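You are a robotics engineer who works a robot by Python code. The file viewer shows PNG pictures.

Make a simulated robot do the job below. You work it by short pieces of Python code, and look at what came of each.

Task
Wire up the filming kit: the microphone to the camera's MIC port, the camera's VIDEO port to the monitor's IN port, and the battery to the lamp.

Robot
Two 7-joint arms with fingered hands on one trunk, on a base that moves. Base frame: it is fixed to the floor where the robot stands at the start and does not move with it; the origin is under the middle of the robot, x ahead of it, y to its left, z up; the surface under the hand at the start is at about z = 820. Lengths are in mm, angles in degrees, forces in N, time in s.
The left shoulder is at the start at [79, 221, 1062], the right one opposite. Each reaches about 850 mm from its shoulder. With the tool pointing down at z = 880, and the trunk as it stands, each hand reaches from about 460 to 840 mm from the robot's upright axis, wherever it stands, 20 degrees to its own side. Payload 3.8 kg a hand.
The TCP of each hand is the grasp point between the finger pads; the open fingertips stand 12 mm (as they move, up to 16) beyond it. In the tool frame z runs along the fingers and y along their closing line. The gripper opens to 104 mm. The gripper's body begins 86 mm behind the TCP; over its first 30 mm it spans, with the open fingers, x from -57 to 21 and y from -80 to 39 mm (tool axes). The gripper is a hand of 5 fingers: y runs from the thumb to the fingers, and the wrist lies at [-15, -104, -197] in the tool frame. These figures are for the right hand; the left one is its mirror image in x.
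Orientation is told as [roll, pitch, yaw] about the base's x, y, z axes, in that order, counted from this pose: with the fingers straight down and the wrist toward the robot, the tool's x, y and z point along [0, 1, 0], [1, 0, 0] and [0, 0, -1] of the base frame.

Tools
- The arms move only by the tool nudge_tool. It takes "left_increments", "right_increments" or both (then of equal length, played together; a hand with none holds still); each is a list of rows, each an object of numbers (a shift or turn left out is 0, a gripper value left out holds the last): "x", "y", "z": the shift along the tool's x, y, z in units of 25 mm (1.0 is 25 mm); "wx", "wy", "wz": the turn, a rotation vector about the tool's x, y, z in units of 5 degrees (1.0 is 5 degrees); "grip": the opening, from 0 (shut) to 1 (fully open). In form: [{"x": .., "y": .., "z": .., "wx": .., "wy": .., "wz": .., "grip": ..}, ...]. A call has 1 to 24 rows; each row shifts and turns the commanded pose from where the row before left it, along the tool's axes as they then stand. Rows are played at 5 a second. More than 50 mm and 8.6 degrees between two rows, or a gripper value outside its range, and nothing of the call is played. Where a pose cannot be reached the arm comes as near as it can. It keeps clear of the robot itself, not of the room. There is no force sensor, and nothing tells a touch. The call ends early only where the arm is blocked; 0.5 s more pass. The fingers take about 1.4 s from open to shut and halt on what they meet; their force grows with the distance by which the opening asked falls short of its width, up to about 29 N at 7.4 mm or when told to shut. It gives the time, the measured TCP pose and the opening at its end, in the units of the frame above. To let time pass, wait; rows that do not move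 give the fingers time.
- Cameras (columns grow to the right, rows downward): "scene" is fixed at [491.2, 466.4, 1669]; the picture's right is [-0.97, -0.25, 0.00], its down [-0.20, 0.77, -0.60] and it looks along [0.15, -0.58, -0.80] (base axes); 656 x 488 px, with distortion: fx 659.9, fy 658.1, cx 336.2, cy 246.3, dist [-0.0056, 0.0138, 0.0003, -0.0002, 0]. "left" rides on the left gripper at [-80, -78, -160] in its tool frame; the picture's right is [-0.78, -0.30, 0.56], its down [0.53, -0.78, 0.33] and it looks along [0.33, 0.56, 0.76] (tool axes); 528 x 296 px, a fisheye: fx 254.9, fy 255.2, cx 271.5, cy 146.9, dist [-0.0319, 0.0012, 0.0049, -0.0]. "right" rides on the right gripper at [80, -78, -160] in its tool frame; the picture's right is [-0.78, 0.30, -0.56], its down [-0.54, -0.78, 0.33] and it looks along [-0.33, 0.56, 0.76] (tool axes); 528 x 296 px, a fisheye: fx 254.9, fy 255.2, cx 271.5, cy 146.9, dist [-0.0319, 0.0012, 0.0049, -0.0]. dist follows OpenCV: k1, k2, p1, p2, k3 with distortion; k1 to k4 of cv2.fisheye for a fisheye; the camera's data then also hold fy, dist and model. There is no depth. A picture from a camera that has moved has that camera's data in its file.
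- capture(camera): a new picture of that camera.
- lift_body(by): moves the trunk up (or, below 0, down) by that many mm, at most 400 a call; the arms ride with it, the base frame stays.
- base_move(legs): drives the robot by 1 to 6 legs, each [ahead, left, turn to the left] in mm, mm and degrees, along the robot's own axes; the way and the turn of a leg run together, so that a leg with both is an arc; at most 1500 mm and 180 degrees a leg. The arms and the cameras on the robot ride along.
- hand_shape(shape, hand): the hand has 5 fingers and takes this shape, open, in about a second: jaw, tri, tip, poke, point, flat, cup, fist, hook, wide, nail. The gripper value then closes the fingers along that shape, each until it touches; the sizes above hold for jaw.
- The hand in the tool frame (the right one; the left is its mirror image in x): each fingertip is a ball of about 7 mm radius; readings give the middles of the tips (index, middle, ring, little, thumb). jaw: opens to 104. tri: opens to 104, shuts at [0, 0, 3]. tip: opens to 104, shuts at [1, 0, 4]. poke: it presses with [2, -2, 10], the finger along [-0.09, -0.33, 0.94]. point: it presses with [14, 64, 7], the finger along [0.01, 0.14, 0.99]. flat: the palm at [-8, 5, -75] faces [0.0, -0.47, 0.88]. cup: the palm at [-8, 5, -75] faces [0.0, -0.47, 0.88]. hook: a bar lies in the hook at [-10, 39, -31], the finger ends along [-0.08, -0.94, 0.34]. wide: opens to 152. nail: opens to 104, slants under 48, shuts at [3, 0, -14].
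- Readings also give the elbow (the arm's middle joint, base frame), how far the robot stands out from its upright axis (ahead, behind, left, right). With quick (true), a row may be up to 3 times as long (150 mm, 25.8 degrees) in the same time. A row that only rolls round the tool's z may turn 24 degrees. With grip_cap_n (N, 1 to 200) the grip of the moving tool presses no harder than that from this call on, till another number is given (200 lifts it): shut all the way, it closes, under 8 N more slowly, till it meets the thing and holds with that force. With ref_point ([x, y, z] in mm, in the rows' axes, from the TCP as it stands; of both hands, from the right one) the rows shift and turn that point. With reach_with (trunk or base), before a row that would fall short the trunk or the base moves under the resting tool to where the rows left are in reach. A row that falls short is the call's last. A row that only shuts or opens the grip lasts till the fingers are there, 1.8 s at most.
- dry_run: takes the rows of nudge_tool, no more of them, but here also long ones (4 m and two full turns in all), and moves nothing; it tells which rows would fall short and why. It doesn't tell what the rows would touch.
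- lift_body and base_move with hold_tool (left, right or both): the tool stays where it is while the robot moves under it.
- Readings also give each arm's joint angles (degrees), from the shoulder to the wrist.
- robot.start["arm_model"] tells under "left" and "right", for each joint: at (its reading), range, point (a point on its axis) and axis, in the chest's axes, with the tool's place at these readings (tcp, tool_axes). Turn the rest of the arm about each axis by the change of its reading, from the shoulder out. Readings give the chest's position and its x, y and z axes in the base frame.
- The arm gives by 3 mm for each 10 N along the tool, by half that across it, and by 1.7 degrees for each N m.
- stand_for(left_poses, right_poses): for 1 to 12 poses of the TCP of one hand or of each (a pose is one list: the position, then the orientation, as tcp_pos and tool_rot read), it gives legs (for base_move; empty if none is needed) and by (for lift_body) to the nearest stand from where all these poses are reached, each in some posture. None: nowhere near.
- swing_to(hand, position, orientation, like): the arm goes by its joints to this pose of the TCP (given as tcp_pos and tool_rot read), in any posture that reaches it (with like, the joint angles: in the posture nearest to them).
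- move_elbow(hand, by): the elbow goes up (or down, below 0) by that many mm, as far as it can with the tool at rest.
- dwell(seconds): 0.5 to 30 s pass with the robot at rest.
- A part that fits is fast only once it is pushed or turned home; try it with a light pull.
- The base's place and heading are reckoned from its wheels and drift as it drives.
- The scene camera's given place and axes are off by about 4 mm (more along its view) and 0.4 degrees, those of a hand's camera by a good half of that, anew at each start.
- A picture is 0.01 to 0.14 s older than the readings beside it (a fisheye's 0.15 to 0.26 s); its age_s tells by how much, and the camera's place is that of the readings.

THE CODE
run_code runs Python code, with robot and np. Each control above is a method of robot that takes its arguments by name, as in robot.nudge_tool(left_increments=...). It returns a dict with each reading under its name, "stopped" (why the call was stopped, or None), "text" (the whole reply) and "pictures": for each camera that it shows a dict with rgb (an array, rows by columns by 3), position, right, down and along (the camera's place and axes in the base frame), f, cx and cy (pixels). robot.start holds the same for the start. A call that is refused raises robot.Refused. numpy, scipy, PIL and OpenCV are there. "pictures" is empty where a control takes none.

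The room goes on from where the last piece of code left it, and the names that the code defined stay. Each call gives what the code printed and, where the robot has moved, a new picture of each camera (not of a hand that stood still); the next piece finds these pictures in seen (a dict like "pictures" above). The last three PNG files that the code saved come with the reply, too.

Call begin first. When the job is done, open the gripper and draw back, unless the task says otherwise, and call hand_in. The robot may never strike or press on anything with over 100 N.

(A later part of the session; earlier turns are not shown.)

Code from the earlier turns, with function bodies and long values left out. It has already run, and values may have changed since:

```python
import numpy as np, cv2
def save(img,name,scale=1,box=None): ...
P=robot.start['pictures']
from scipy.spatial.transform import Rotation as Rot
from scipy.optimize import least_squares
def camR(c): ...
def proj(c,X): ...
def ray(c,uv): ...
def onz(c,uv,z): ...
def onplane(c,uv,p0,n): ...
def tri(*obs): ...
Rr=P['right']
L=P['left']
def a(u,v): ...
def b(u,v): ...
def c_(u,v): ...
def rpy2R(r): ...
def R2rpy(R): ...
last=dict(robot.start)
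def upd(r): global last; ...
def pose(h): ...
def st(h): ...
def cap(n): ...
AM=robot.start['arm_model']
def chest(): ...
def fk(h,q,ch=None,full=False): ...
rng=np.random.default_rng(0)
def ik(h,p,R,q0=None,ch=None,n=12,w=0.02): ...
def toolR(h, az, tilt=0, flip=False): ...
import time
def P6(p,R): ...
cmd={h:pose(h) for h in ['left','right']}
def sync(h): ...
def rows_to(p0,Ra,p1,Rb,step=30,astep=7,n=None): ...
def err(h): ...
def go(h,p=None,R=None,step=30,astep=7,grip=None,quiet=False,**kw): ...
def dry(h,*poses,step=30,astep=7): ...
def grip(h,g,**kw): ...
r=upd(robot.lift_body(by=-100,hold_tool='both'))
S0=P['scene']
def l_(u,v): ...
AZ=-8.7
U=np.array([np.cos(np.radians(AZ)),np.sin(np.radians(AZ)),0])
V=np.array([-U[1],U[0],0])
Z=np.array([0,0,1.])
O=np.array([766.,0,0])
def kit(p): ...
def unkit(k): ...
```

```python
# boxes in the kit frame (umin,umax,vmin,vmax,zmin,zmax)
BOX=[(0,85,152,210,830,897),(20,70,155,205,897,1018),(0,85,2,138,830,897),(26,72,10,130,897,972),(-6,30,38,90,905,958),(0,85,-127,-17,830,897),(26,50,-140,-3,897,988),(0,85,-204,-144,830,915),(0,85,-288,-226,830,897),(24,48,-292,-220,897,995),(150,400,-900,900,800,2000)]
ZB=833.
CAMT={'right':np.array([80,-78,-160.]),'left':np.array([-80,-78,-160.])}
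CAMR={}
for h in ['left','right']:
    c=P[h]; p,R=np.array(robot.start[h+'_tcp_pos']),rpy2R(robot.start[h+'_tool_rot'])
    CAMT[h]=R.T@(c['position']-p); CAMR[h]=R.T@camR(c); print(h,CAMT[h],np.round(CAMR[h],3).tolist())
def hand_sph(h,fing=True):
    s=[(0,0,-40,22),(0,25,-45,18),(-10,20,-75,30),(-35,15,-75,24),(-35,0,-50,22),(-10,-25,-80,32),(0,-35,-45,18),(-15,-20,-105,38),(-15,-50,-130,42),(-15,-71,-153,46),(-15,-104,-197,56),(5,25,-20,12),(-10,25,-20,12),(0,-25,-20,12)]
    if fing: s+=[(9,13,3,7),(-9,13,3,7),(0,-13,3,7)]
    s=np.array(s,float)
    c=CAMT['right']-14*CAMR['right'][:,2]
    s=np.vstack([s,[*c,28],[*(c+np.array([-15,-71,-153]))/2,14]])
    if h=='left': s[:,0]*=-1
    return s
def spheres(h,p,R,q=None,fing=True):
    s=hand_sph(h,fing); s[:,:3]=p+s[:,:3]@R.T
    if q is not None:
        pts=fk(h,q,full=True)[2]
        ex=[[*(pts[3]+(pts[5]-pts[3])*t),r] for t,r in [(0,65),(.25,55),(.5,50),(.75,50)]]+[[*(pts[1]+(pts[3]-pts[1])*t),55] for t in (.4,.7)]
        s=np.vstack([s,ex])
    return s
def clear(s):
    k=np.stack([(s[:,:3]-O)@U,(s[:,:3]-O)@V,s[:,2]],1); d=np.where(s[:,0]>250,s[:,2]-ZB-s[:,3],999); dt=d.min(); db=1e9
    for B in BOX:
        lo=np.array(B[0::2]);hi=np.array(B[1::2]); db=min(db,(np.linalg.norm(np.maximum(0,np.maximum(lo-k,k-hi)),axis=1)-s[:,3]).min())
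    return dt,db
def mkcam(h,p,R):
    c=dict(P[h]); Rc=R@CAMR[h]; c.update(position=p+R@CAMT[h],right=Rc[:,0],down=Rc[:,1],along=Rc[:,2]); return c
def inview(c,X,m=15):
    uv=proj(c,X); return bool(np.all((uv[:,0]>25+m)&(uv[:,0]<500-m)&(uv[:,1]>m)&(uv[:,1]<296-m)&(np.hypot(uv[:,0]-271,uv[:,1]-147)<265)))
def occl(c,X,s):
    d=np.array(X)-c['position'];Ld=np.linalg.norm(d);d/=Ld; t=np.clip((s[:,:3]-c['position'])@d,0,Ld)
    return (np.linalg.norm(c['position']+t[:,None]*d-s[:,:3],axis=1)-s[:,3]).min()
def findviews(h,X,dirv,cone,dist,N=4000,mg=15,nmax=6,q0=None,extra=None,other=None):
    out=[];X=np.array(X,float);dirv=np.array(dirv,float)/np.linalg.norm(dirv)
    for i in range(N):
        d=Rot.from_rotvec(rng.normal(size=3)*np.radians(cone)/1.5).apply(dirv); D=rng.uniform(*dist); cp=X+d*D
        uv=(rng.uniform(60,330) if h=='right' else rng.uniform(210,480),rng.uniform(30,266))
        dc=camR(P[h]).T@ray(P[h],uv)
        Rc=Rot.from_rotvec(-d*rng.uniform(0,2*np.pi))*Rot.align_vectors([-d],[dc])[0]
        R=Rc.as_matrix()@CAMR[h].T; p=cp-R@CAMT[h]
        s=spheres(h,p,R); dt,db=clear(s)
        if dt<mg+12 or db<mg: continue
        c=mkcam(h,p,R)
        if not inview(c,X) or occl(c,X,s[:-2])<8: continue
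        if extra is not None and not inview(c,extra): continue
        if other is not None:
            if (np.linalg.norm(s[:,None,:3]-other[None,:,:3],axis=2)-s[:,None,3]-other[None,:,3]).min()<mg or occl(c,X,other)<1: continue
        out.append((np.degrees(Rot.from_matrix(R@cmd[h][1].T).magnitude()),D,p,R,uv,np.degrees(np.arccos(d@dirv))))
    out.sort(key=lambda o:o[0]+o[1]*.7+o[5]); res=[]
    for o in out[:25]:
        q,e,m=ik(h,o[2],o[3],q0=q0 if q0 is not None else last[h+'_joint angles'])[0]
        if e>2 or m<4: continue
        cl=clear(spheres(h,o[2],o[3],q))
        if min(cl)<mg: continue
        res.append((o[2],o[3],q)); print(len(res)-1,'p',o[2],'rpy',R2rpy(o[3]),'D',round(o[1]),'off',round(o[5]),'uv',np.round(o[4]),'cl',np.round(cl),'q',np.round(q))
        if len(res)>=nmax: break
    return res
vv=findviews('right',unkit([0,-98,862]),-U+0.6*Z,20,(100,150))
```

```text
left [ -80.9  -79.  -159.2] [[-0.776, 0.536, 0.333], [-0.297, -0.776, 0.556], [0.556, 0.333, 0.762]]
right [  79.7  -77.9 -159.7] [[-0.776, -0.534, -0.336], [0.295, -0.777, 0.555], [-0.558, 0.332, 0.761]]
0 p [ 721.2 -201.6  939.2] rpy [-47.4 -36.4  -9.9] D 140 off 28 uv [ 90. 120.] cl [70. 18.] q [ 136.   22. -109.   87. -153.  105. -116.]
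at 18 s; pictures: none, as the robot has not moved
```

```python
_A={h:dict(K=[np.cross(np.eye(3),np.array(ax)/np.linalg.norm(ax)) for ax in AM[h]['axis']],p=np.array(AM[h]['point']),at=np.array(AM[h]['at']),tcp=np.array(AM[h]['tcp']),T=Rot.from_matrix(np.array(AM[h]['tool_axes']).T).as_matrix()) for h in AM}
def fk(h,q,ch=None,full=False):
    m=_A[h]; R=np.eye(3); t=np.zeros(3); pts=[]; dq=np.radians(np.array(q)-m['at']); I=np.eye(3)
    for i in range(7):
        p=m['p'][i];K=m['K'][i]; pts.append(R@p+t)
        Ri=I+np.sin(dq[i])*K+(1-np.cos(dq[i]))*K@K
        t=R@(p-Ri@p)+t; R=R@Ri
    cp,cR=ch or chest()
    P_=cp+cR@(R@m['tcp']+t); R_=cR@R@m['T']
    if full: return P_,R_,cp+np.array(pts)@cR.T
    return P_,R_
print(fk('right',last['right_joint angles'])[0],pose('right')[0])
_B=np.array(BOX,float)
def clearv(s):
    k=np.stack([(s[:,:3]-O)@U,(s[:,:3]-O)@V,s[:,2]],1); dt=np.where(s[:,0]>250,s[:,2]-ZB-s[:,3],999)
    d=np.maximum(_B[None,:,0::2]-k[:,None],k[:,None]-_B[None,:,1::2])
    db=(np.linalg.norm(np.maximum(d,0),axis=2)+np.minimum(d.max(2),0)).min(1)-s[:,3]
    return dt,db
def clear(s):
    a_,b_=clearv(s); return a_.min(),b_.min()
def cur_sph(h): return spheres(h,*pose(h),last[h+'_joint angles'])
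def optview(h,X,dirv,D,q0=None,mg=18,tmg=30,other=None,also=None,wq=0.06,wd=1.0,verbose=True,uvbox=None):
    X=np.array(X,float);dirv=np.array(dirv,float)/np.linalg.norm(dirv); q0=np.array(last[h+'_joint angles'] if q0 is None else q0,float)
    lo,hi=np.array(AM[h]['range']).T; lo=lo+8;hi=hi-8; Xs=np.array([X]+list(also or []))
    ub=uvbox or (60,470,35,261)
    def f(q):
        p,R=fk(h,q); s=spheres(h,p,R,q); dt,db=clearv(s); c=mkcam(h,p,R); uv=proj(c,Xs); d=c['position']-X; Dd=np.linalg.norm(d)
        r=[np.maximum(0,tmg-dt)*3,np.maximum(0,mg-db)*3,[(Dd-D)*.4],(d/Dd-dirv)*50*wd,np.maximum(0,ub[0]-uv[:,0]),np.maximum(0,uv[:,0]-ub[1]),np.maximum(0,ub[2]-uv[:,1]),np.maximum(0,uv[:,1]-ub[3]),np.maximum(0,np.hypot(uv[:,0]-271,uv[:,1]-147)-225),
           [max(0,8-occl(c,x,s[:17]))*2 for x in Xs],wq*(q-q0)]
        if other is not None:
            r.append(3*np.maximum(0,mg-(np.linalg.norm(s[:,None,:3]-other[None,:,:3],axis=2)-s[:,None,3]-other[None,:,3]).min(1)))
            r.append([max(0,3-occl(c,x,other))*2 for x in Xs])
        return np.concatenate(r)
    s=least_squares(f,np.clip(q0,lo+.1,hi-.1),bounds=(lo,hi),max_nfev=60,diff_step=1e-4)
    q=s.x;p,R=fk(h,q);R=Rot.from_matrix(R).as_matrix();c=mkcam(h,p,R);d=c['position']-X
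    if verbose: print('cost',round(s.cost),'p',p,'rpy',R2rpy(R),'D',round(np.linalg.norm(d)),'dir',np.round([d@U,d@V,d[2]]),'uv',proj(c,X)[0],'cl',np.round(clear(spheres(h,p,R,q))),'q',np.round(q))
    return p,R,q,s.cost
q0=vv[0][2]
t0=time.time()
for v in (-255,-174,-98,23,114):
    o=optview('right',unkit([0,v,862]),-U+0.5*Z,110,q0=q0)
print(time.time()-t0)
```

```text
[ 549.  -204.1 1139.4] [ 550.7 -203.1 1137.8]
cost 8 p [ 732.3 -395.8  877.7] rpy [-37.8 -25.3  -0.9] D 111 dir [-98.   4.  52.] uv [130.1  34.7] cl [30. 39.] q [ 137.   59. -111.   98. -151.   69. -129.]
cost 12 p [ 701.8 -329.5  879.6] rpy [-29.  -35.5 -20.4] D 117 dir [-103.    7.   55.] uv [75.1 34.7] cl [30. 18.] q [ 133.   49. -108.  104. -156.   94. -106.]
cost 48 p [ 710.1 -244.6  919.9] rpy [-45.9 -40.1  -8.7] D 124 dir [-113.   18.   49.] uv [74.  34.9] cl [48. 18.] q [ 139.   31. -116.   98. -155.  102. -108.]
cost 193 p [ 705.2 -131.6  884.5] rpy [-23.8 -31.6 -20. ] D 158 dir [-137.   -3.   79.] uv [80.  33.1] cl [35. 17.] q [ 132.   20. -104.   90. -143.  104.  -99.]
cost 72 p [719.1 -38.8 880.2] rpy [-25.1 -38.5 -26. ] D 136 dir [-123.   13.   56.] uv [74.  34.9] cl [30. 18.] q [ 133.   -6. -114.   64. -136.  105.  -93.]
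1.346146821975708
at 18 s; pictures: none, as the robot has not moved
```

```python
LOG={}
def snap(n,key=None):
    c=dict(cap(n))
    if n!='scene': c['tp'],c['tR']=pose(n)
    c['cam']=n; c['poses']={h:pose(h) for h in ['left','right']}
    if key: LOG[key]=c
    return c
def chk(h,*poses,other=True,fing=True):
    p0,Ra=cmd[h]; q=np.array(last[h+'_joint angles']); oth=cur_sph('left' if h=='right' else 'right'); res=[]
    for p,R in poses:
        p=np.array(p,float); rv=Rot.from_matrix(Ra.T@R).as_rotvec(); n=int(max(2,np.linalg.norm(p-p0)/25,np.degrees(np.linalg.norm(rv))/8)); m=[1e9]*3; em=0; jm=1e9
        for t in np.linspace(0,1,n+1)[1:]:
            pp=p0+(p-p0)*t;RR=Ra@Rot.from_rotvec(rv*t).as_matrix(); q,e,g=ik(h,pp,RR,q0=q)[0]; s=spheres(h,pp,RR,q,fing); cl=clear(s)
            oo=(np.linalg.norm(s[:,None,:3]-oth[None,:,:3],axis=2)-s[:,None,3]-oth[None,:,3]).min()
            m=np.minimum(m,[cl[0],cl[1],oo]); em=max(em,e); jm=min(jm,g)
        print('  seg table/dev/other',np.round(m),'ikerr',round(em,1),'jmargin',round(jm),'q',np.round(q)); res.append((m,em)); p0,Ra=p,R
    return res
upd(robot.hand_shape(shape='tri',hand='right')); grip('right',0.1)
sync('right');sync('left')
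p,R,q,_=optview('right',unkit([0,-200,862]),-U+0.5*Z,120,q0=q0,mg=25,also=[unkit([0,-174,862]),unkit([0,-255,862])])
W=[((620,-330,1000),R),(p-40*U,R),(p,R)]
chk('right',*W); print(dry('right',*W))
```

```text
right gap 11.3 [[7.6, 10.0, 3.5], [-8.8, 10.1, 3.0], [-24.9, -7.2, -55.6], [-36.6, -7.9, -62.3], [0.9, -7.8, 0.6]]
cost 64 p [ 699.1 -332.2  879.1] rpy [-24.6 -31.8 -17.3] D 140 dir [-119.   18.   71.] uv [106.7  66.7] cl [30. 25.] q [ 141.   53. -115.  107. -149.   85. -106.]
  seg table/dev/other [116. 106. 288.] ikerr 0.0 jmargin 4 q [ 141.   61.  -91.  117. -142.  100. -123.]
  seg table/dev/other [ 30.  46. 404.] ikerr 0.0 jmargin 11 q [ 133.   59. -104.  116. -153.   92. -109.]
  seg table/dev/other [ 30.  25. 457.] ikerr 0.0 jmargin 11 q [ 133.   55. -105.  107. -152.   87. -110.]
every row is in reach
right fingertips at the last pose, as now bent (base frame): [[712.0, -329.0, 880.0], [704.0, -343.0, 886.0], [663.0, -320.0, 928.0], [654.0, -326.0, 936.0], [693.0, -329.0, 874.0]]
at 21 s; pictures: scene
```

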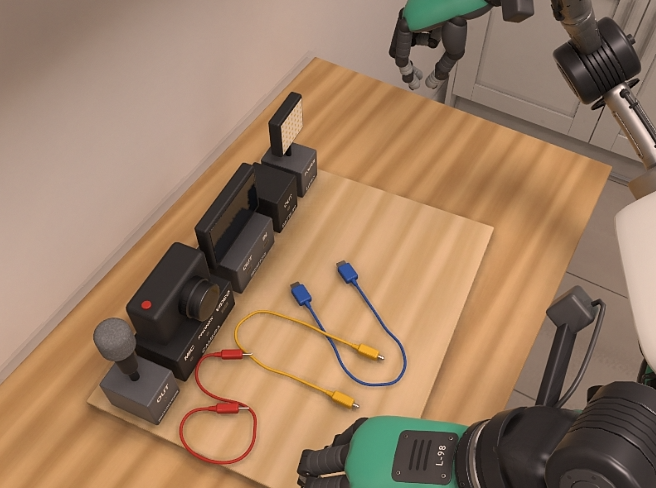

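```python
for k,h in [('r0','right'),('l0','left')]:
    c=dict(P[h]); c['tp']=np.array(robot.start[h+'_tcp_pos']);c['tR']=rpy2R(robot.start[h+'_tool_rot']);c['cam']=h; LOG[k]=c
LOG['s0']=dict(P['scene'],cam='scene')
def settle(t=0.5): upd(robot.dwell(seconds=t))
go('right',*W[0]); settle(); snap('right','r1')
go('right',*W[1]); go('right',*W[2],step=15); settle(); c=snap('right','r2'); print(err('right'))
save(c['rgb'],'a.png',3)
```

```text
right at [ 618.2 -329.9  999.6] [-24.4 -31.9 -17.4] err [-1.8  0.1 -0.4] [ 0.1 -0.2 -0. ] gap 12.2 q [ 138.   62.  -87.  118. -143.  101. -125.]
right at [ 659.1 -327.1  878. ] [-24.5 -31.7 -17.6] err [-0.4 -1.  -1.1] [ 0.1  0.  -0.3] gap 12.2 q [ 126.   60.  -96.  116. -155.   94. -112.]
right at [ 699.7 -332.8  880.3] [-24.6 -31.7 -17.4] err [ 0.6 -0.6  1.2] [ 0.   0.  -0.1] gap 12.2 q [ 126.   56.  -96.  107. -156.   89. -113.]
(array([ 0.5, -0.2,  1.2]), array([ 0. , -0. , -0.1]))
at 26 s; pictures: scene, right, a.png
```

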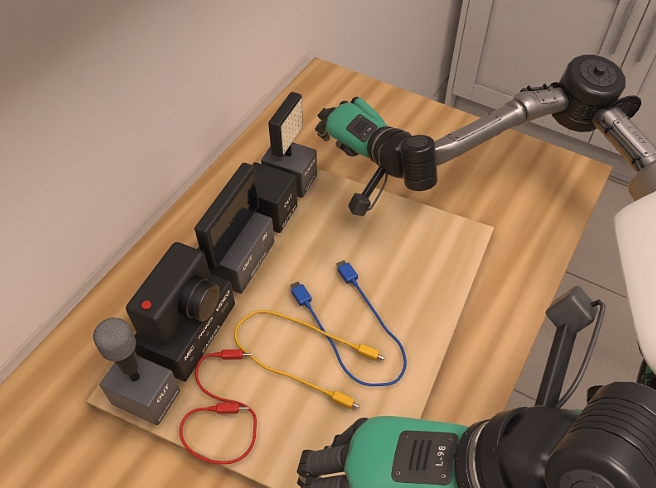

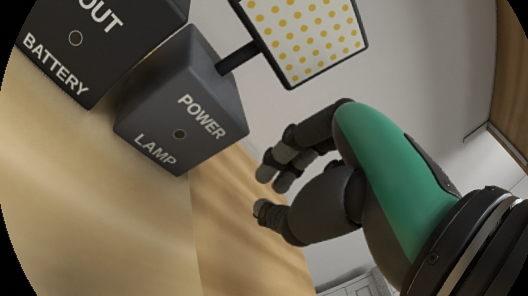

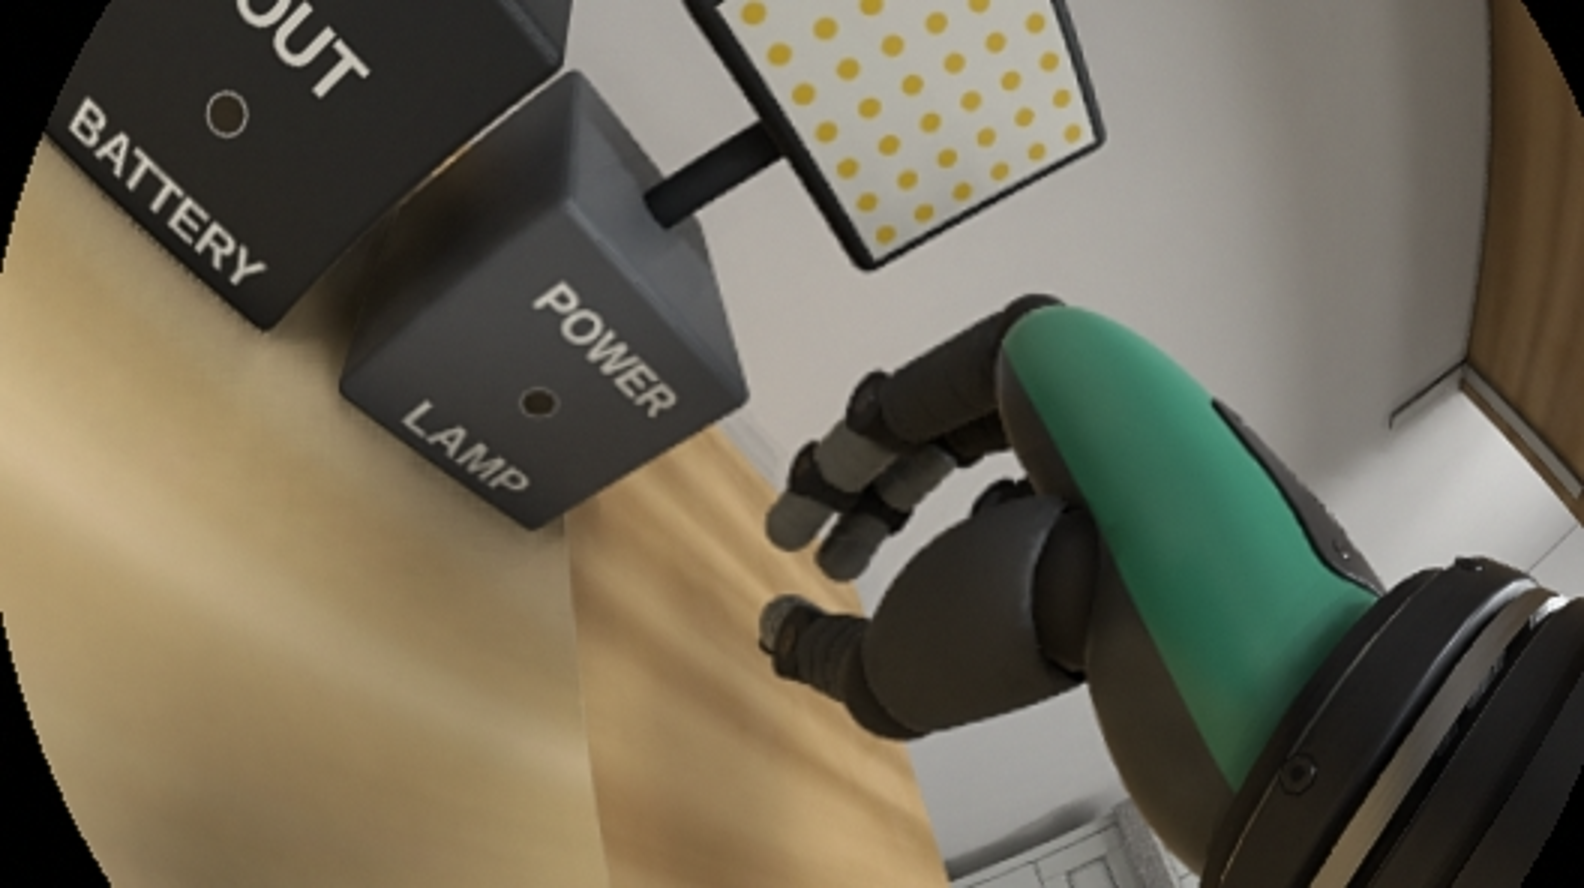

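```python
p0,R=cmd['right']
base=p0-25*U+np.array([0,0,8])
W=[(base,R)]+[(base+V*d,R) for d in (70,140,210,280,340)]
chk('right',*W); print(dry('right',*W))
```

```text
seg table/dev/other [ 34.  32. 454.] ikerr 0.0 jmargin 9 q [ 130.   58.  -99.  113. -154.   92. -112.]
  seg table/dev/other [ 38.  19. 393.] ikerr 0.0 jmargin 12 q [ 132.   46. -102.  108. -150.   97. -106.]
  seg table/dev/other [ 38.  14. 330.] ikerr 0.0 jmargin 15 q [ 135.   32. -106.  101. -145.  100. -101.]
  seg table/dev/other [ 38.  14. 268.] ikerr 0.0 jmargin 15 q [ 136.   18. -108.   90. -139.  100.  -97.]
  seg table/dev/other [ 38.  19. 212.] ikerr 0.0 jmargin 15 q [ 136.    4. -110.   76. -134.   99.  -97.]
  seg table/dev/other [ 38.  19. 169.] ikerr 0.0 jmargin 14 q [ 135.   -9. -111.   60. -131.   97. -100.]
every row is in reach
right fingertips at the last pose, as now bent (base frame): [[741.0, 9.0, 888.0], [733.0, -5.0, 895.0], [690.0, 19.0, 935.0], [681.0, 15.0, 944.0], [716.0, 10.0, 878.0]]
at 26 s; pictures: scene
```

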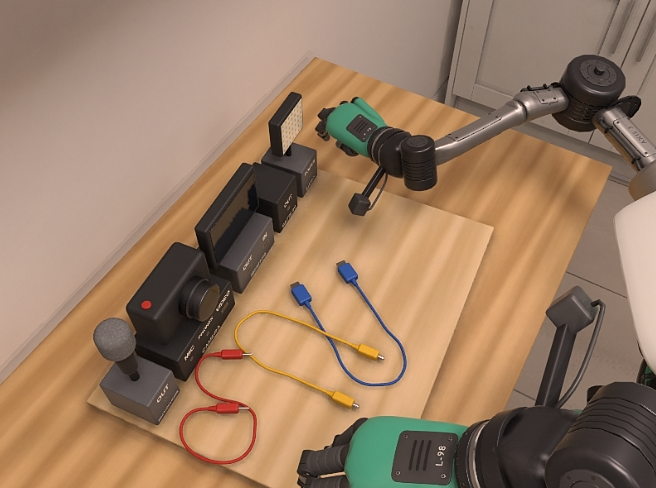

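```python
ims=[]
for i,(p,R) in enumerate(W):
    if not go('right',p-8*U,R,step=20): break
    settle(); c=snap('right','r%d'%(3+i)); ims.append(c['rgb'][:230,:330])
save(np.vstack([np.hstack(ims[:2]),np.hstack(ims[2:4])]),'a.png',2.5)
save(np.hstack(ims[4:6]),'b.png',2.5)
```

```text
right at [ 668.  -326.2  886.7] [-24.4 -31.8 -17.5] err [ 1.5  1.  -0.4] [ 0.2 -0.1 -0.1] gap 12.2 q [ 126.   59.  -95.  114. -155.   93. -113.]
right at [ 677.2 -258.   887.2] [-24.5 -31.7 -17.5] err [ 0.1 -0.   0.1] [ 0.1  0.  -0.2] gap 12.2 q [ 131.   47. -100.  110. -151.   99. -107.]
right at [ 687.3 -187.6  888.1] [-24.3 -31.9 -17.5] err [-0.3  1.2  1. ] [ 0.2 -0.2 -0.1] gap 12.2 q [ 138.   31. -110.  102. -141.   99.  -98.]
right at [ 699.4 -118.9  890. ] [-24.4 -31.8 -17.6] err [1.2 0.7 2.9] [ 0.2 -0.1 -0.2] gap 12.2 q [ 140.   18. -111.   92. -135.  100.  -95.]
right at [709.9 -47.5 888.9] [-24.4 -31.8 -17.6] err [1.1 2.9 1.8] [ 0.2 -0.1 -0.2] gap 12.2 q [ 138.    4. -109.   78. -133.  101.  -96.]
right at [718.3  11.9 888.3] [-24.5 -31.6 -17.6] err [0.4 3.  1.2] [ 0.2  0.1 -0.3] gap 12.2 q [ 131.   -7. -104.   62. -139.  102. -102.]
at 36 s; pictures: scene, right, a.png, b.png
```

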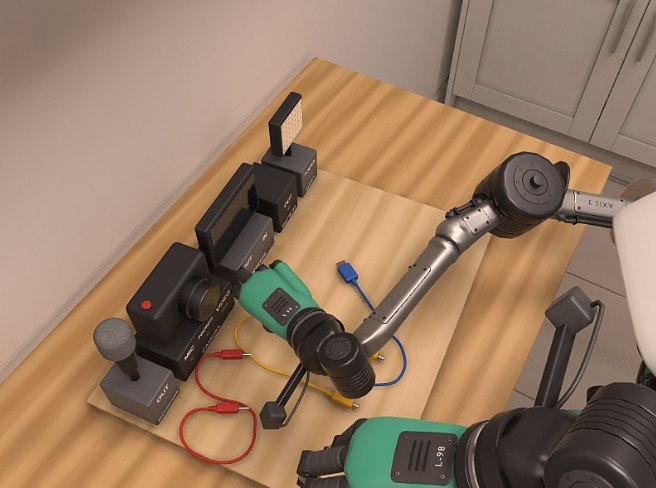

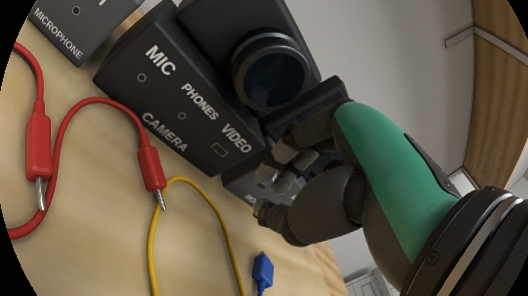

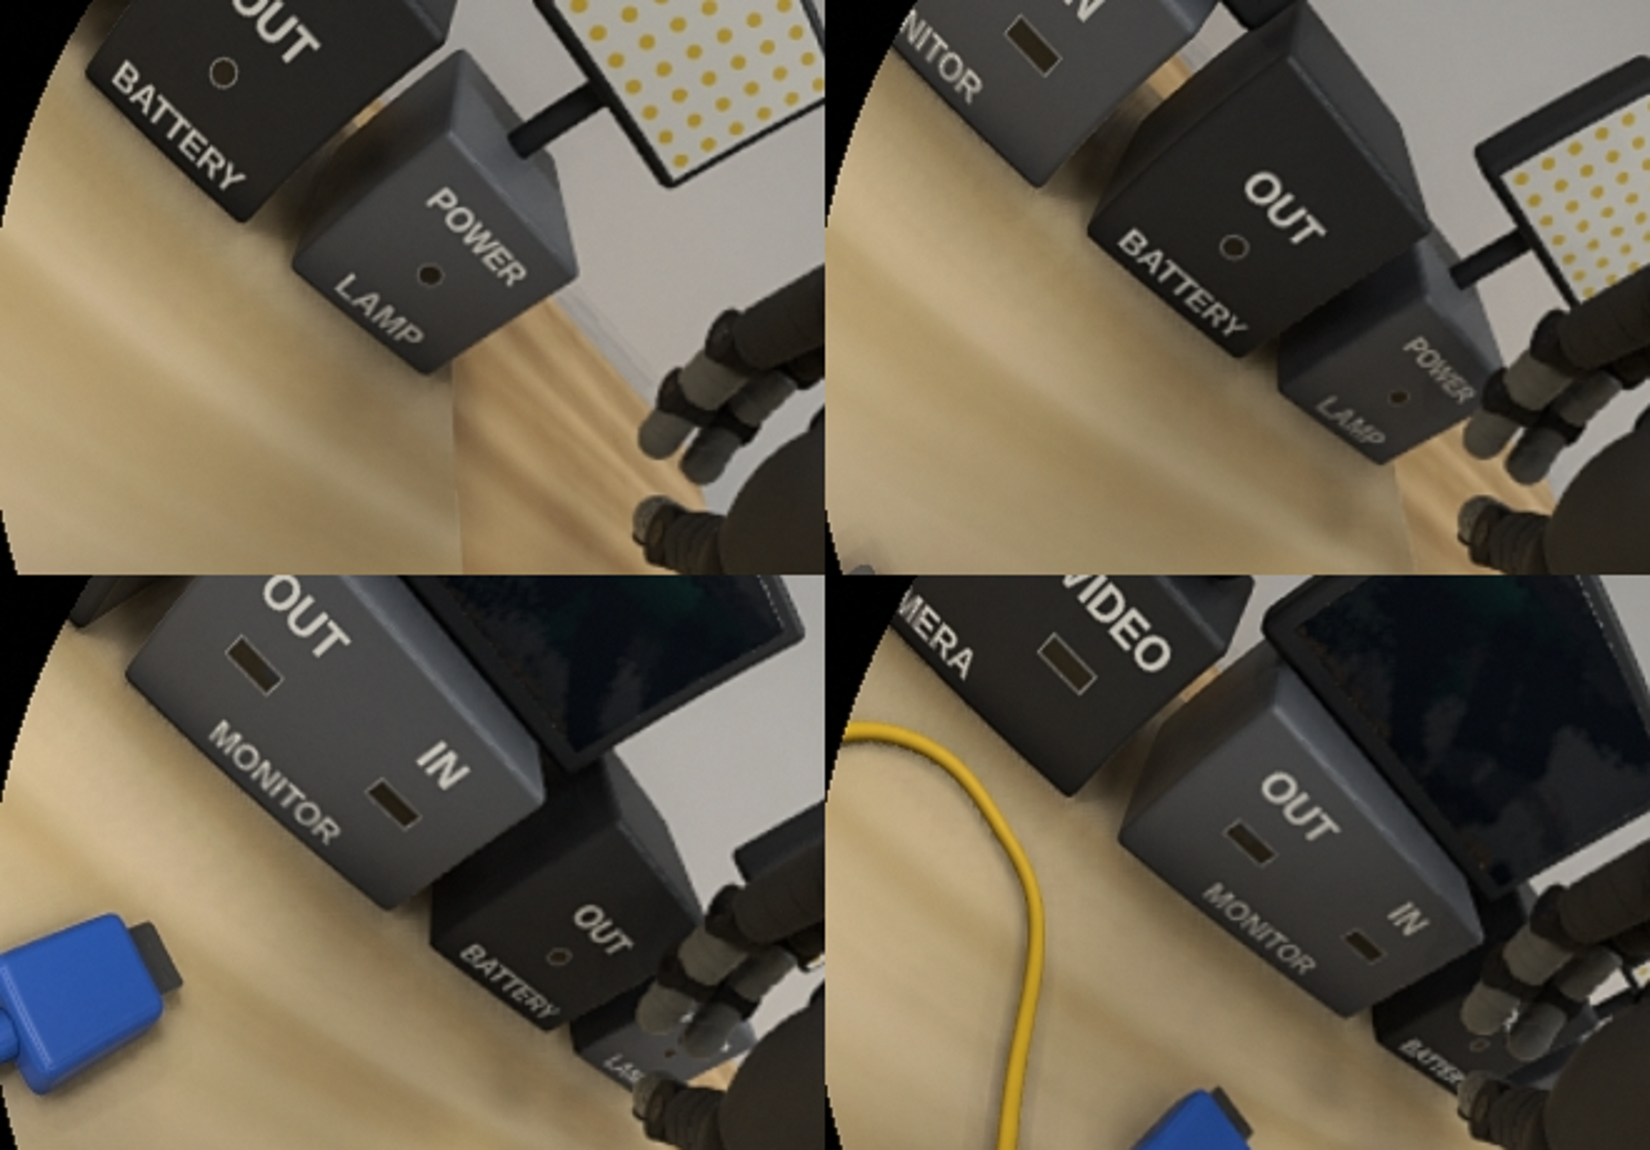

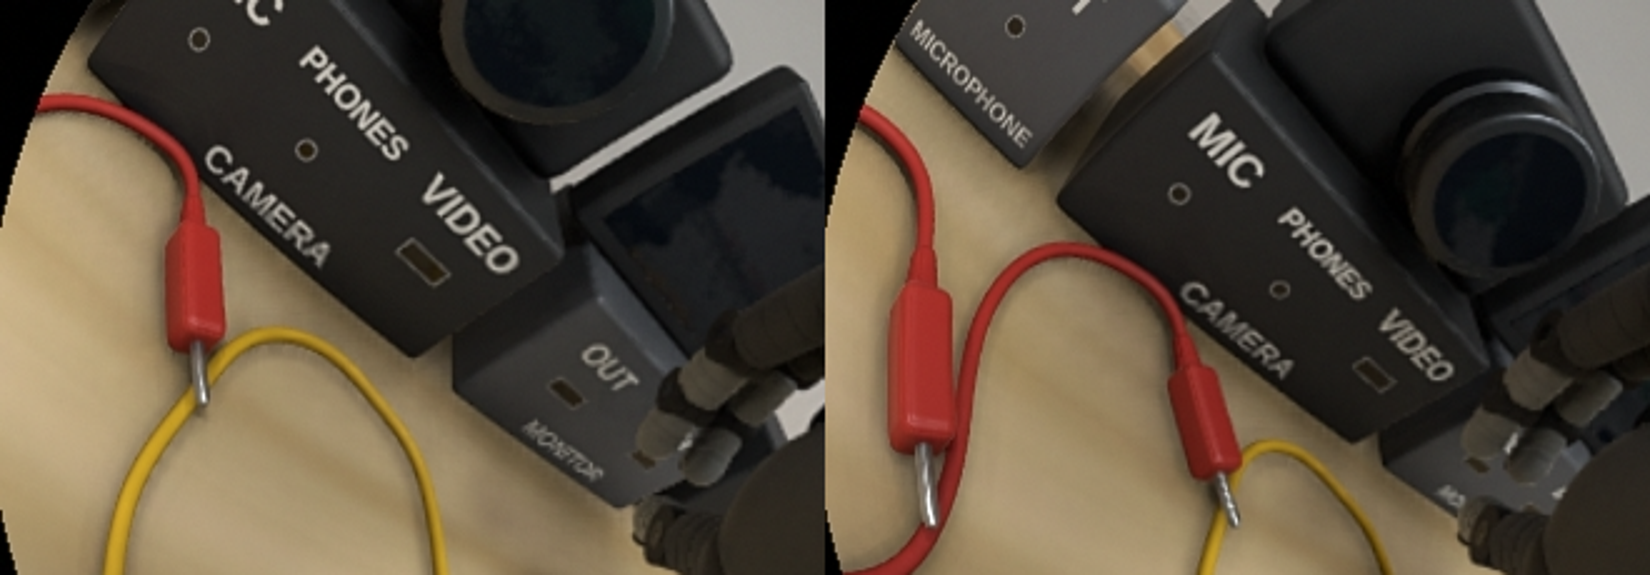

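```python
PV=dict(mic=181,MIC=114,VID=23,IN=-98,bat=-174,lamp=-255)
t0=time.time()
for n,v in PV.items():
  for h in ['left','right']:
    for tilt in [20,35]:
        p=unkit([-17,v,863]);R=toolR(h,AZ,tilt)
        o=ik(h,p,R,n=6)
        print(n,h,tilt,[(np.round(a_[0]).astype(int).tolist(),round(a_[2]),np.round(clear(spheres(h,p,R,a_[0],False))).tolist()) for a_ in o[:2]])
print(time.time()-t0)
```

```text
mic left 20 [([134, 14, -108, 54, -108, 93, -57], 22, [33.0, 7.0]), ([131, 15, -103, 54, 67, -96, 122], 19, [33.0, 7.0])]
mic left 35 [([125, 26, -93, 74, 49, -95, 137], 20, [29.0, 12.0]), ([83, -12, -7, 74, 139, 99, -92], 11, [-84.0, 12.0])]
mic right 20 []
mic right 35 []
MIC left 20 [([123, 6, -84, 49, 49, -105, 122], 10, [33.0, 7.0]), ([98, -18, -8, 49, 140, 107, -90], 5, [-11.0, 7.0])]
MIC left 35 [([135, 15, -109, 70, -115, 91, -34], 24, [29.0, 12.0]), ([87, -8, -24, 70, -27, -107, 101], 8, [-69.0, 12.0])]
MIC right 20 []
MIC right 35 []
VID left 20 [([129, -11, -100, 32, 67, -101, 125], 12, [33.0, 7.0]), ([131, -12, -105, 32, -107, 99, -55], 11, [33.0, 7.0])]
VID left 35 [([124, 2, -90, 60, -131, 102, -36], 13, [29.0, 12.0]), ([122, 2, -88, 60, 46, -103, 143], 12, [29.0, 12.0])]
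VID right 20 []
VID right 35 []
IN left 20 []
IN left 35 []
IN right 20 [([134, -5, -113, 39, 82, -106, 139], 9, [33.0, 7.0])]
IN right 35 [([139, 3, -116, 61, -102, 101, -20], 14, [29.0, 12.0]), ([135, 4, -109, 61, 70, -105, 159], 10, [29.0, 12.0])]
bat left 20 []
bat left 35 []
bat right 20 [([137, 12, -111, 59, 79, -106, 143], 9, [33.0, 7.0]), ([93, -22, 3, 59, 120, 115, -89], 0, [-35.0, 7.0])]
bat right 35 [([81, -16, -11, 76, 126, 112, -81], 3, [-90.0, 12.0]), ([81, -15, -13, 76, -51, -113, 100], 2, [-90.0, 12.0])]
lamp left 20 []
lamp left 35 []
lamp right 20 [([141, 26, -114, 72, -102, 103, -38], 12, [33.0, 7.0]), ([88, -16, 5, 72, -60, -114, 80], 1, [-62.0, 7.0])]
lamp right 35 [([130, 35, -98, 87, 55, -108, 153], 7, [29.0, 12.0]), ([77, -12, -4, 87, -54, -109, 89], 6, [-113.0, 12.0])]
19.106775045394897
at 36 s; pictures: none, as the robot has not moved
```

```python
p0,R=cmd['right']
W=[(p0-60*U+np.array([0,-40,50]),R)]
pa,Ra,qa,_=optview('right',(570,70,840),(-0.2,-0.2,1),170,mg=30,tmg=50,other=cur_sph('left'),also=[(556,32,840),(573,111,840)]); W.append((pa,Ra))
pb,Rb,qb,_=optview('right',(650,-65,840),(-0.2,-0.2,1),170,q0=qa,mg=30,tmg=50,other=cur_sph('left'),also=[(676,-36,840),(619,-93,840)]); W.append((pb,Rb))
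chk('right',*W); print(dry('right',*W))
```

```text
cost 59 p [651.6 -14.7 895.7] rpy [ -7.8 -13.8  13.8] D 188 dir [-47. -21. 180.] uv [ 92.  208.3] cl [50. 82.] q [ 130.   30.  -87.  101. -122.   78. -120.]
cost 53 p [ 667.4 -211.   895.6] rpy [-19.7  -0.2  -4.4] D 186 dir [-48. -19. 179.] uv [ 68.7 110.6] cl [50. 30.] q [ 135.   41.  -92.   93. -115.   92. -134.]
  seg table/dev/other [ 55.  46. 154.] ikerr 0.0 jmargin 8 q [ 145.    3. -106.   83. -126.  107.  -96.]
  seg table/dev/other [ 50.  82. 173.] ikerr 0.0 jmargin 15 q [ 138.   30.  -96.  101. -117.   72. -117.]
  seg table/dev/other [ 50.  30. 237.] ikerr 0.0 jmargin 26 q [ 139.   41.  -98.   93. -111.   89. -133.]
every row is in reach
right fingertips at the last pose, as now bent (base frame): [[680.0, -204.0, 890.0], [680.0, -220.0, 896.0], [660.0, -214.0, 957.0], [659.0, -222.0, 967.0], [655.0, -210.0, 894.0]]
at 36 s; pictures: scene
```

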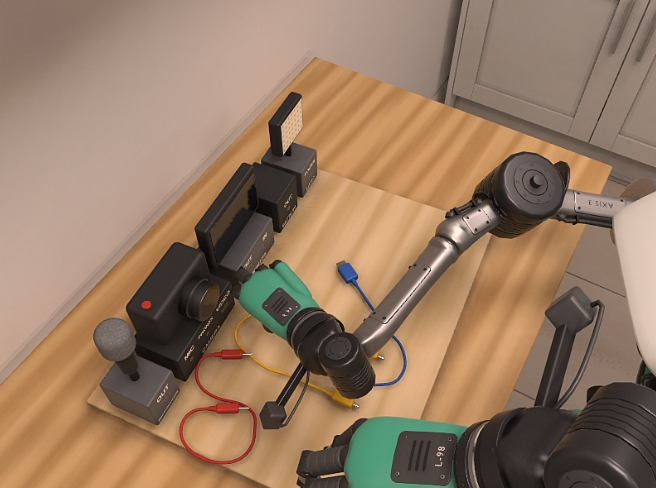

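```python
for i,(p,R) in enumerate(W):
    if not go('right',p,R,step=25): break
    settle(); c=snap('right','r%d'%(9+i))
# two more views with other orientations for calibration
W=[((620,-200,930),rpy2R([0,-35,35])),((560,-330,960),rpy2R([0,-25,25]))]
res=chk('right',*W)
if all(min(m)>25 and e<2 for m,e in res):
  for i,(p,R) in enumerate(W):
    if not go('right',p,R,step=25): break
    settle(); c=snap('right','r%d'%(12+i))
ks=[k for k in ['r9','r10','r11','r12'] if k in LOG]
save(np.vstack([np.hstack([LOG[k]['rgb'][:,:340] for k in ks[:2]]),np.hstack([LOG[k]['rgb'][:,:340] for k in ks[-2:]])]),'a.png',2.3)
```

```text
right at [660.9 -21.1 936.4] [-24.4 -31.7 -17.4] err [ 2.3  0.9 -0.7] [ 0.2 -0.  -0. ] gap 12.2 q [ 143.    3. -105.   83. -128.  108.  -97.]
right at [652.8 -12.5 895.2] [ -7.6 -14.3  13.8] err [ 1.2  2.2 -0.5] [ 0.3 -0.5  0.1] gap 12.2 q [ 136.   30.  -94.  102. -118.   73. -117.]
right at [ 667.3 -209.7  894.5] [-19.6  -0.2  -4.2] err [-0.1  1.3 -1.1] [ 0.1 -0.   0.2] gap 12.2 q [ 139.   41.  -98.   93. -112.   89. -132.]
  seg table/dev/other [ 56.  40. 360.] ikerr 0.3 jmargin 0 q [ 123.   81.  -83.  119.  -89.   31. -172.]
  seg table/dev/other [ 80. 108. 483.] ikerr 13.9 jmargin 0 q [  33.   79.   27.  119.  -90.   65. -172.]
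at 43 s; pictures: scene, right, a.png
```

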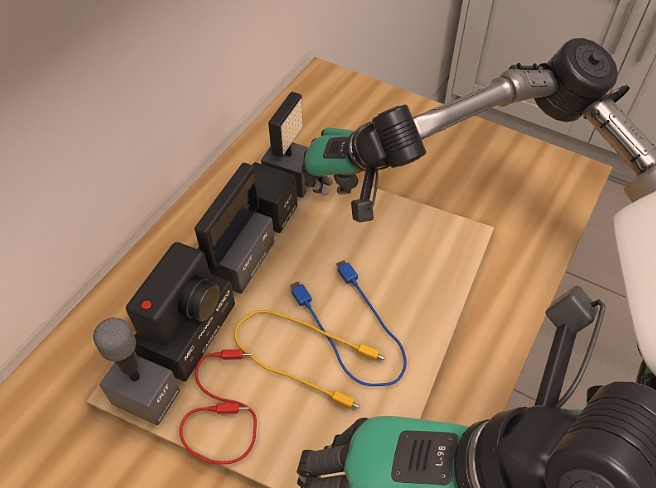

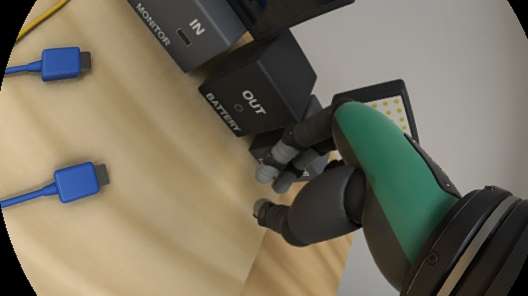

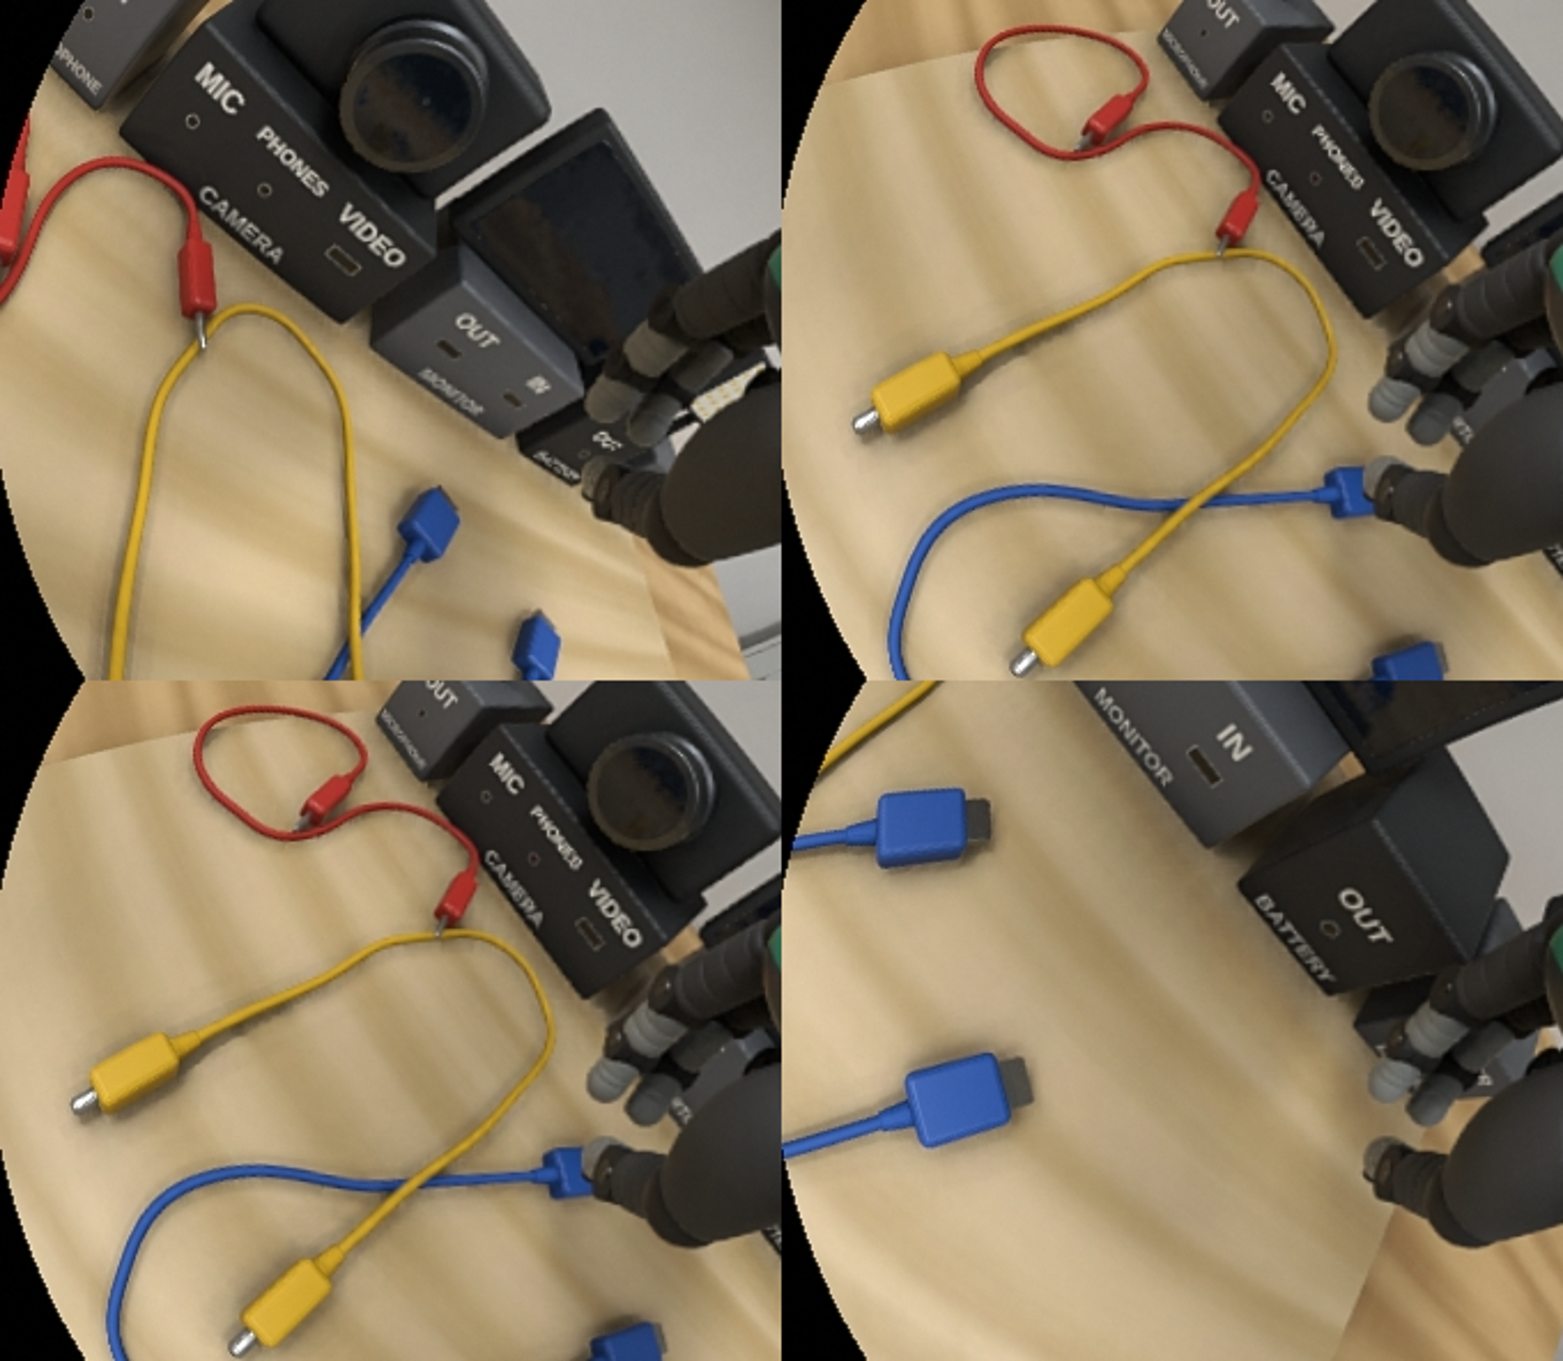

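```python
W=[((620,-220,950),rpy2R([-15,-15,-10])),((580,-340,980),rpy2R([-15,-20,-15]))]
res=chk('right',*W)
if all(min(m)>25 and e<2 for m,e in res):
  for i,(p,R) in enumerate(W):
    if not go('right',p,R,step=25): break
    settle(); c=snap('right','r%d'%(12+i))
upd(robot.hand_shape(shape='tip',hand='left')); grip('left',0.25)
sync('left')
oth=cur_sph('right')
v1=optview('left',(730,125,840),(-0.3,0.1,1),185,mg=30,tmg=50,other=oth,also=[(740,86,840),(718,163,840)])
v2=optview('left',unkit([0,150,862]),-U+.5*Z,130,q0=v1[2],mg=25,tmg=35,other=oth,also=[unkit([0,181,862]),unkit([0,114,862])])
v3=optview('left',unkit([0,70,862]),-U+.5*Z,150,q0=v2[2],mg=25,tmg=35,other=oth,also=[unkit([0,23,862]),unkit([0,114,862])])
v4=optview('left',unkit([0,-20,862]),-U+.6*Z,160,q0=v3[2],mg=25,tmg=35,other=oth,also=[unkit([0,23,862]),unkit([0,-98,862])])
W=[((560,290,1020),v1[1]),v1[:2],v2[:2],v3[:2],v4[:2]]
chk('left',*W); print(dry('left',*W))
```

```text
seg table/dev/other [ 78.  62. 340.] ikerr 0.0 jmargin 21 q [ 145.   51.  -94.  112. -119.   94. -118.]
  seg table/dev/other [110. 108. 356.] ikerr 0.0 jmargin 20 q [ 144.   72.  -87.  120. -124.   95. -128.]
right at [ 620.6 -218.6  951.3] [-14.7 -15.4 -10.3] err [0.6 1.4 1.3] [ 0.2 -0.4 -0.2] gap 12.2 q [ 148.   51.  -97.  112. -118.   93. -117.]
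right at [ 579.3 -339.5  980. ] [-14.8 -20.2 -14.9] err [-0.7  0.5  0. ] [ 0.1 -0.2  0.2] gap 12.2 q [ 151.   72.  -95.  121. -122.   93. -127.]
left gap 22.0 [[-1.2, 18.6, 3.9], [9.5, -4.2, -48.0], [24.7, -6.4, -55.0], [36.2, -7.7, -62.6], [0.5, -20.2, 2.9]]
cost 21 p [755.7 253.8 894.8] rpy [17.2 -2.6 -4.6] D 192 dir [-70.   1. 179.] uv [447.8 115.2] cl [50. 30.] q [121.  38. -75.  74.  57. -82.  23.]
cost 9 p [833.9 269.2 884.9] rpy [ 26.5 -35.1 -16.6] D 134 dir [-118.    2.   65.] uv [427.4  87.6] cl [35. 25.] q [113.  47. -81.  83.  26. -45.  42.]
cost 586 p [778.2 223.  923.9] rpy [ 24.6 -36.  -28.3] D 227 dir [-190.   64.  105.] uv [436.6  74.7] cl [44. 24.] q [114.  56. -77.  97.  38. -42.  33.]
cost 209 p [727.7  98.4 884.7] rpy [ 12.5 -35.4  -3.9] D 208 dir [-187.  -13.   89.] uv [399.7  93.3] cl [35. 24.] q [114.  37. -82. 105.  21. -77.  67.]
  seg table/dev/other [127. 233. 304.] ikerr 0.0 jmargin 3 q [ 145.   62.  -78.  107.   78. -101.   29.]
  seg table/dev/other [ 50.  30. 285.] ikerr 0.0 jmargin 17 q [128.  39. -85.  74.  63. -78.  25.]
  seg table/dev/other [ 35.  24. 314.] ikerr 0.0 jmargin 45 q [115.  48. -84.  83.  26. -45.  44.]
  seg table/dev/other [ 46.  15. 320.] ikerr 0.0 jmargin 47 q [118.  56. -82.  97.  39. -41.  35.]
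  seg table/dev/other [ 35.  19. 175.] ikerr 0.0 jmargin 37 q [113.  37. -80. 105.  20. -78.  66.]
every row is in reach
left fingertips at the last pose, as now bent (base frame): [[744.0, 97.0, 893.0], [696.0, 99.0, 923.0], [688.0, 114.0, 930.0], [683.0, 124.0, 937.0], [713.0, 100.0, 872.0]]
at 49 s; pictures: scene, right, left
```

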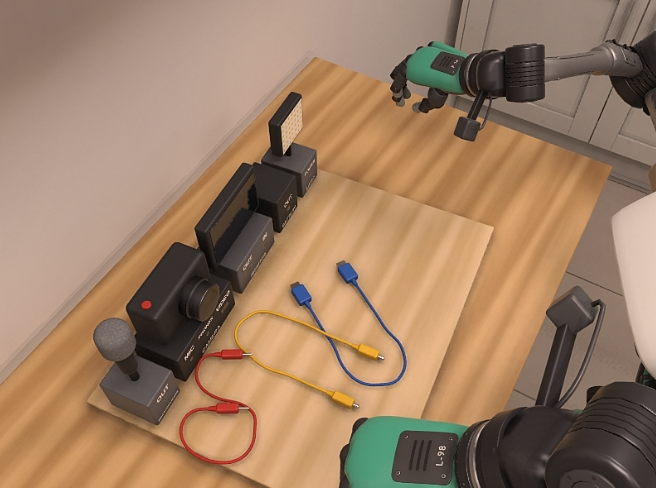

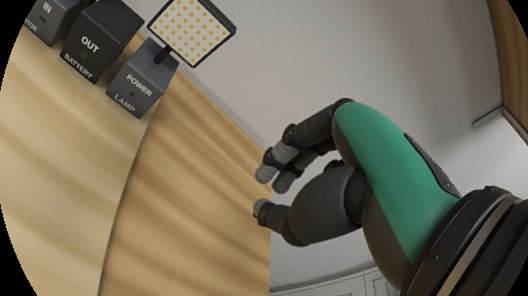

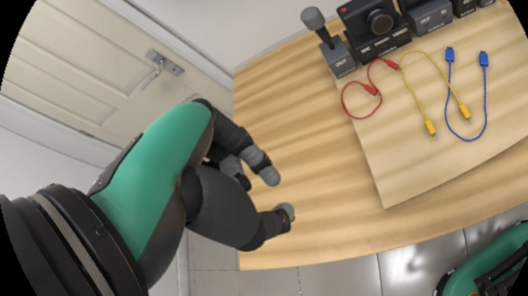

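```python
W=[((560,290,1020),v1[1]),(v1[0]-10*U,v1[1]),(v2[0]+5*V,v2[1]),(v2[0]-80*U+15*Z,v2[1]),(v3[0]-25*U,v3[1]),(v4[0]-15*U,v4[1])]
res=chk('left',*W)
if all(min(m)>20 and e<2 for m,e in res):
  for i,(p,R) in enumerate(W):
    if not go('left',p,R,step=22): break
    settle(); c=snap('left','l%d'%(1+i))
  ks=['l2','l3','l5','l6']
  save(np.vstack([np.hstack([LOG[k]['rgb'][:,190:] for k in ks[:2]]),np.hstack([LOG[k]['rgb'][:,190:] for k in ks[-2:]])]),'a.png',2.3)
```

```text
seg table/dev/other [127. 233. 304.] ikerr 0.0 jmargin 3 q [ 145.   62.  -78.  107.   78. -101.   29.]
  seg table/dev/other [ 50.  36. 285.] ikerr 0.0 jmargin 16 q [128.  41. -85.  77.  63. -78.  26.]
  seg table/dev/other [ 35.  28. 313.] ikerr 0.0 jmargin 44 q [115.  48. -84.  83.  27. -44.  43.]
  seg table/dev/other [ 40.  42. 342.] ikerr 0.0 jmargin 40 q [115.  61. -82. 104.  27. -52.  46.]
  seg table/dev/other [ 46.  39. 318.] ikerr 0.0 jmargin 40 q [117.  60. -80. 103.  38. -43.  36.]
  seg table/dev/other [ 34.  38. 173.] ikerr 0.0 jmargin 35 q [112.  39. -80. 109.  20. -80.  67.]
left at [ 558.9  291.7 1020.1] [16.9 -2.4 -4.7] err [-1.1  1.7  0.1] [-0.3  0.2 -0.1] gap 22.5 q [ 145.   62.  -77.  106.   78. -102.   29.]
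left at [747.3 256.  892.5] [17.1 -2.4 -4.5] err [ 1.5  0.7 -2.3] [-0.1  0.2  0.1] gap 22.5 q [129.  40. -87.  76.  64. -78.  26.]
left at [835.4 275.6 884.8] [ 26.2 -35.1 -16.4] err [ 0.8  1.4 -0.1] [-0.3  0.   0. ] gap 22.5 q [119.  48. -90.  82.  28. -43.  46.]
left at [755.3 281.4 899.3] [ 26.2 -35.  -16.5] err [ 0.5  0.1 -0.6] [-0.2  0.1 -0.1] gap 22.5 q [119.  61. -87. 104.  27. -51.  48.]
left at [752.5 226.6 924.5] [ 24.4 -36.  -28.1] err [-1.  -0.2  0.6] [-0.1  0.   0.1] gap 22.5 q [124.  60. -88. 104.  38. -42.  40.]
left at [712.3  98.4 883.2] [ 12.5 -35.3  -4.1] err [-0.6 -2.3 -1.5] [ 0.   0.1 -0.1] gap 22.5 q [118.  39. -87. 108.  23. -78.  71.]
at 63 s; pictures: scene, left, a.png
```

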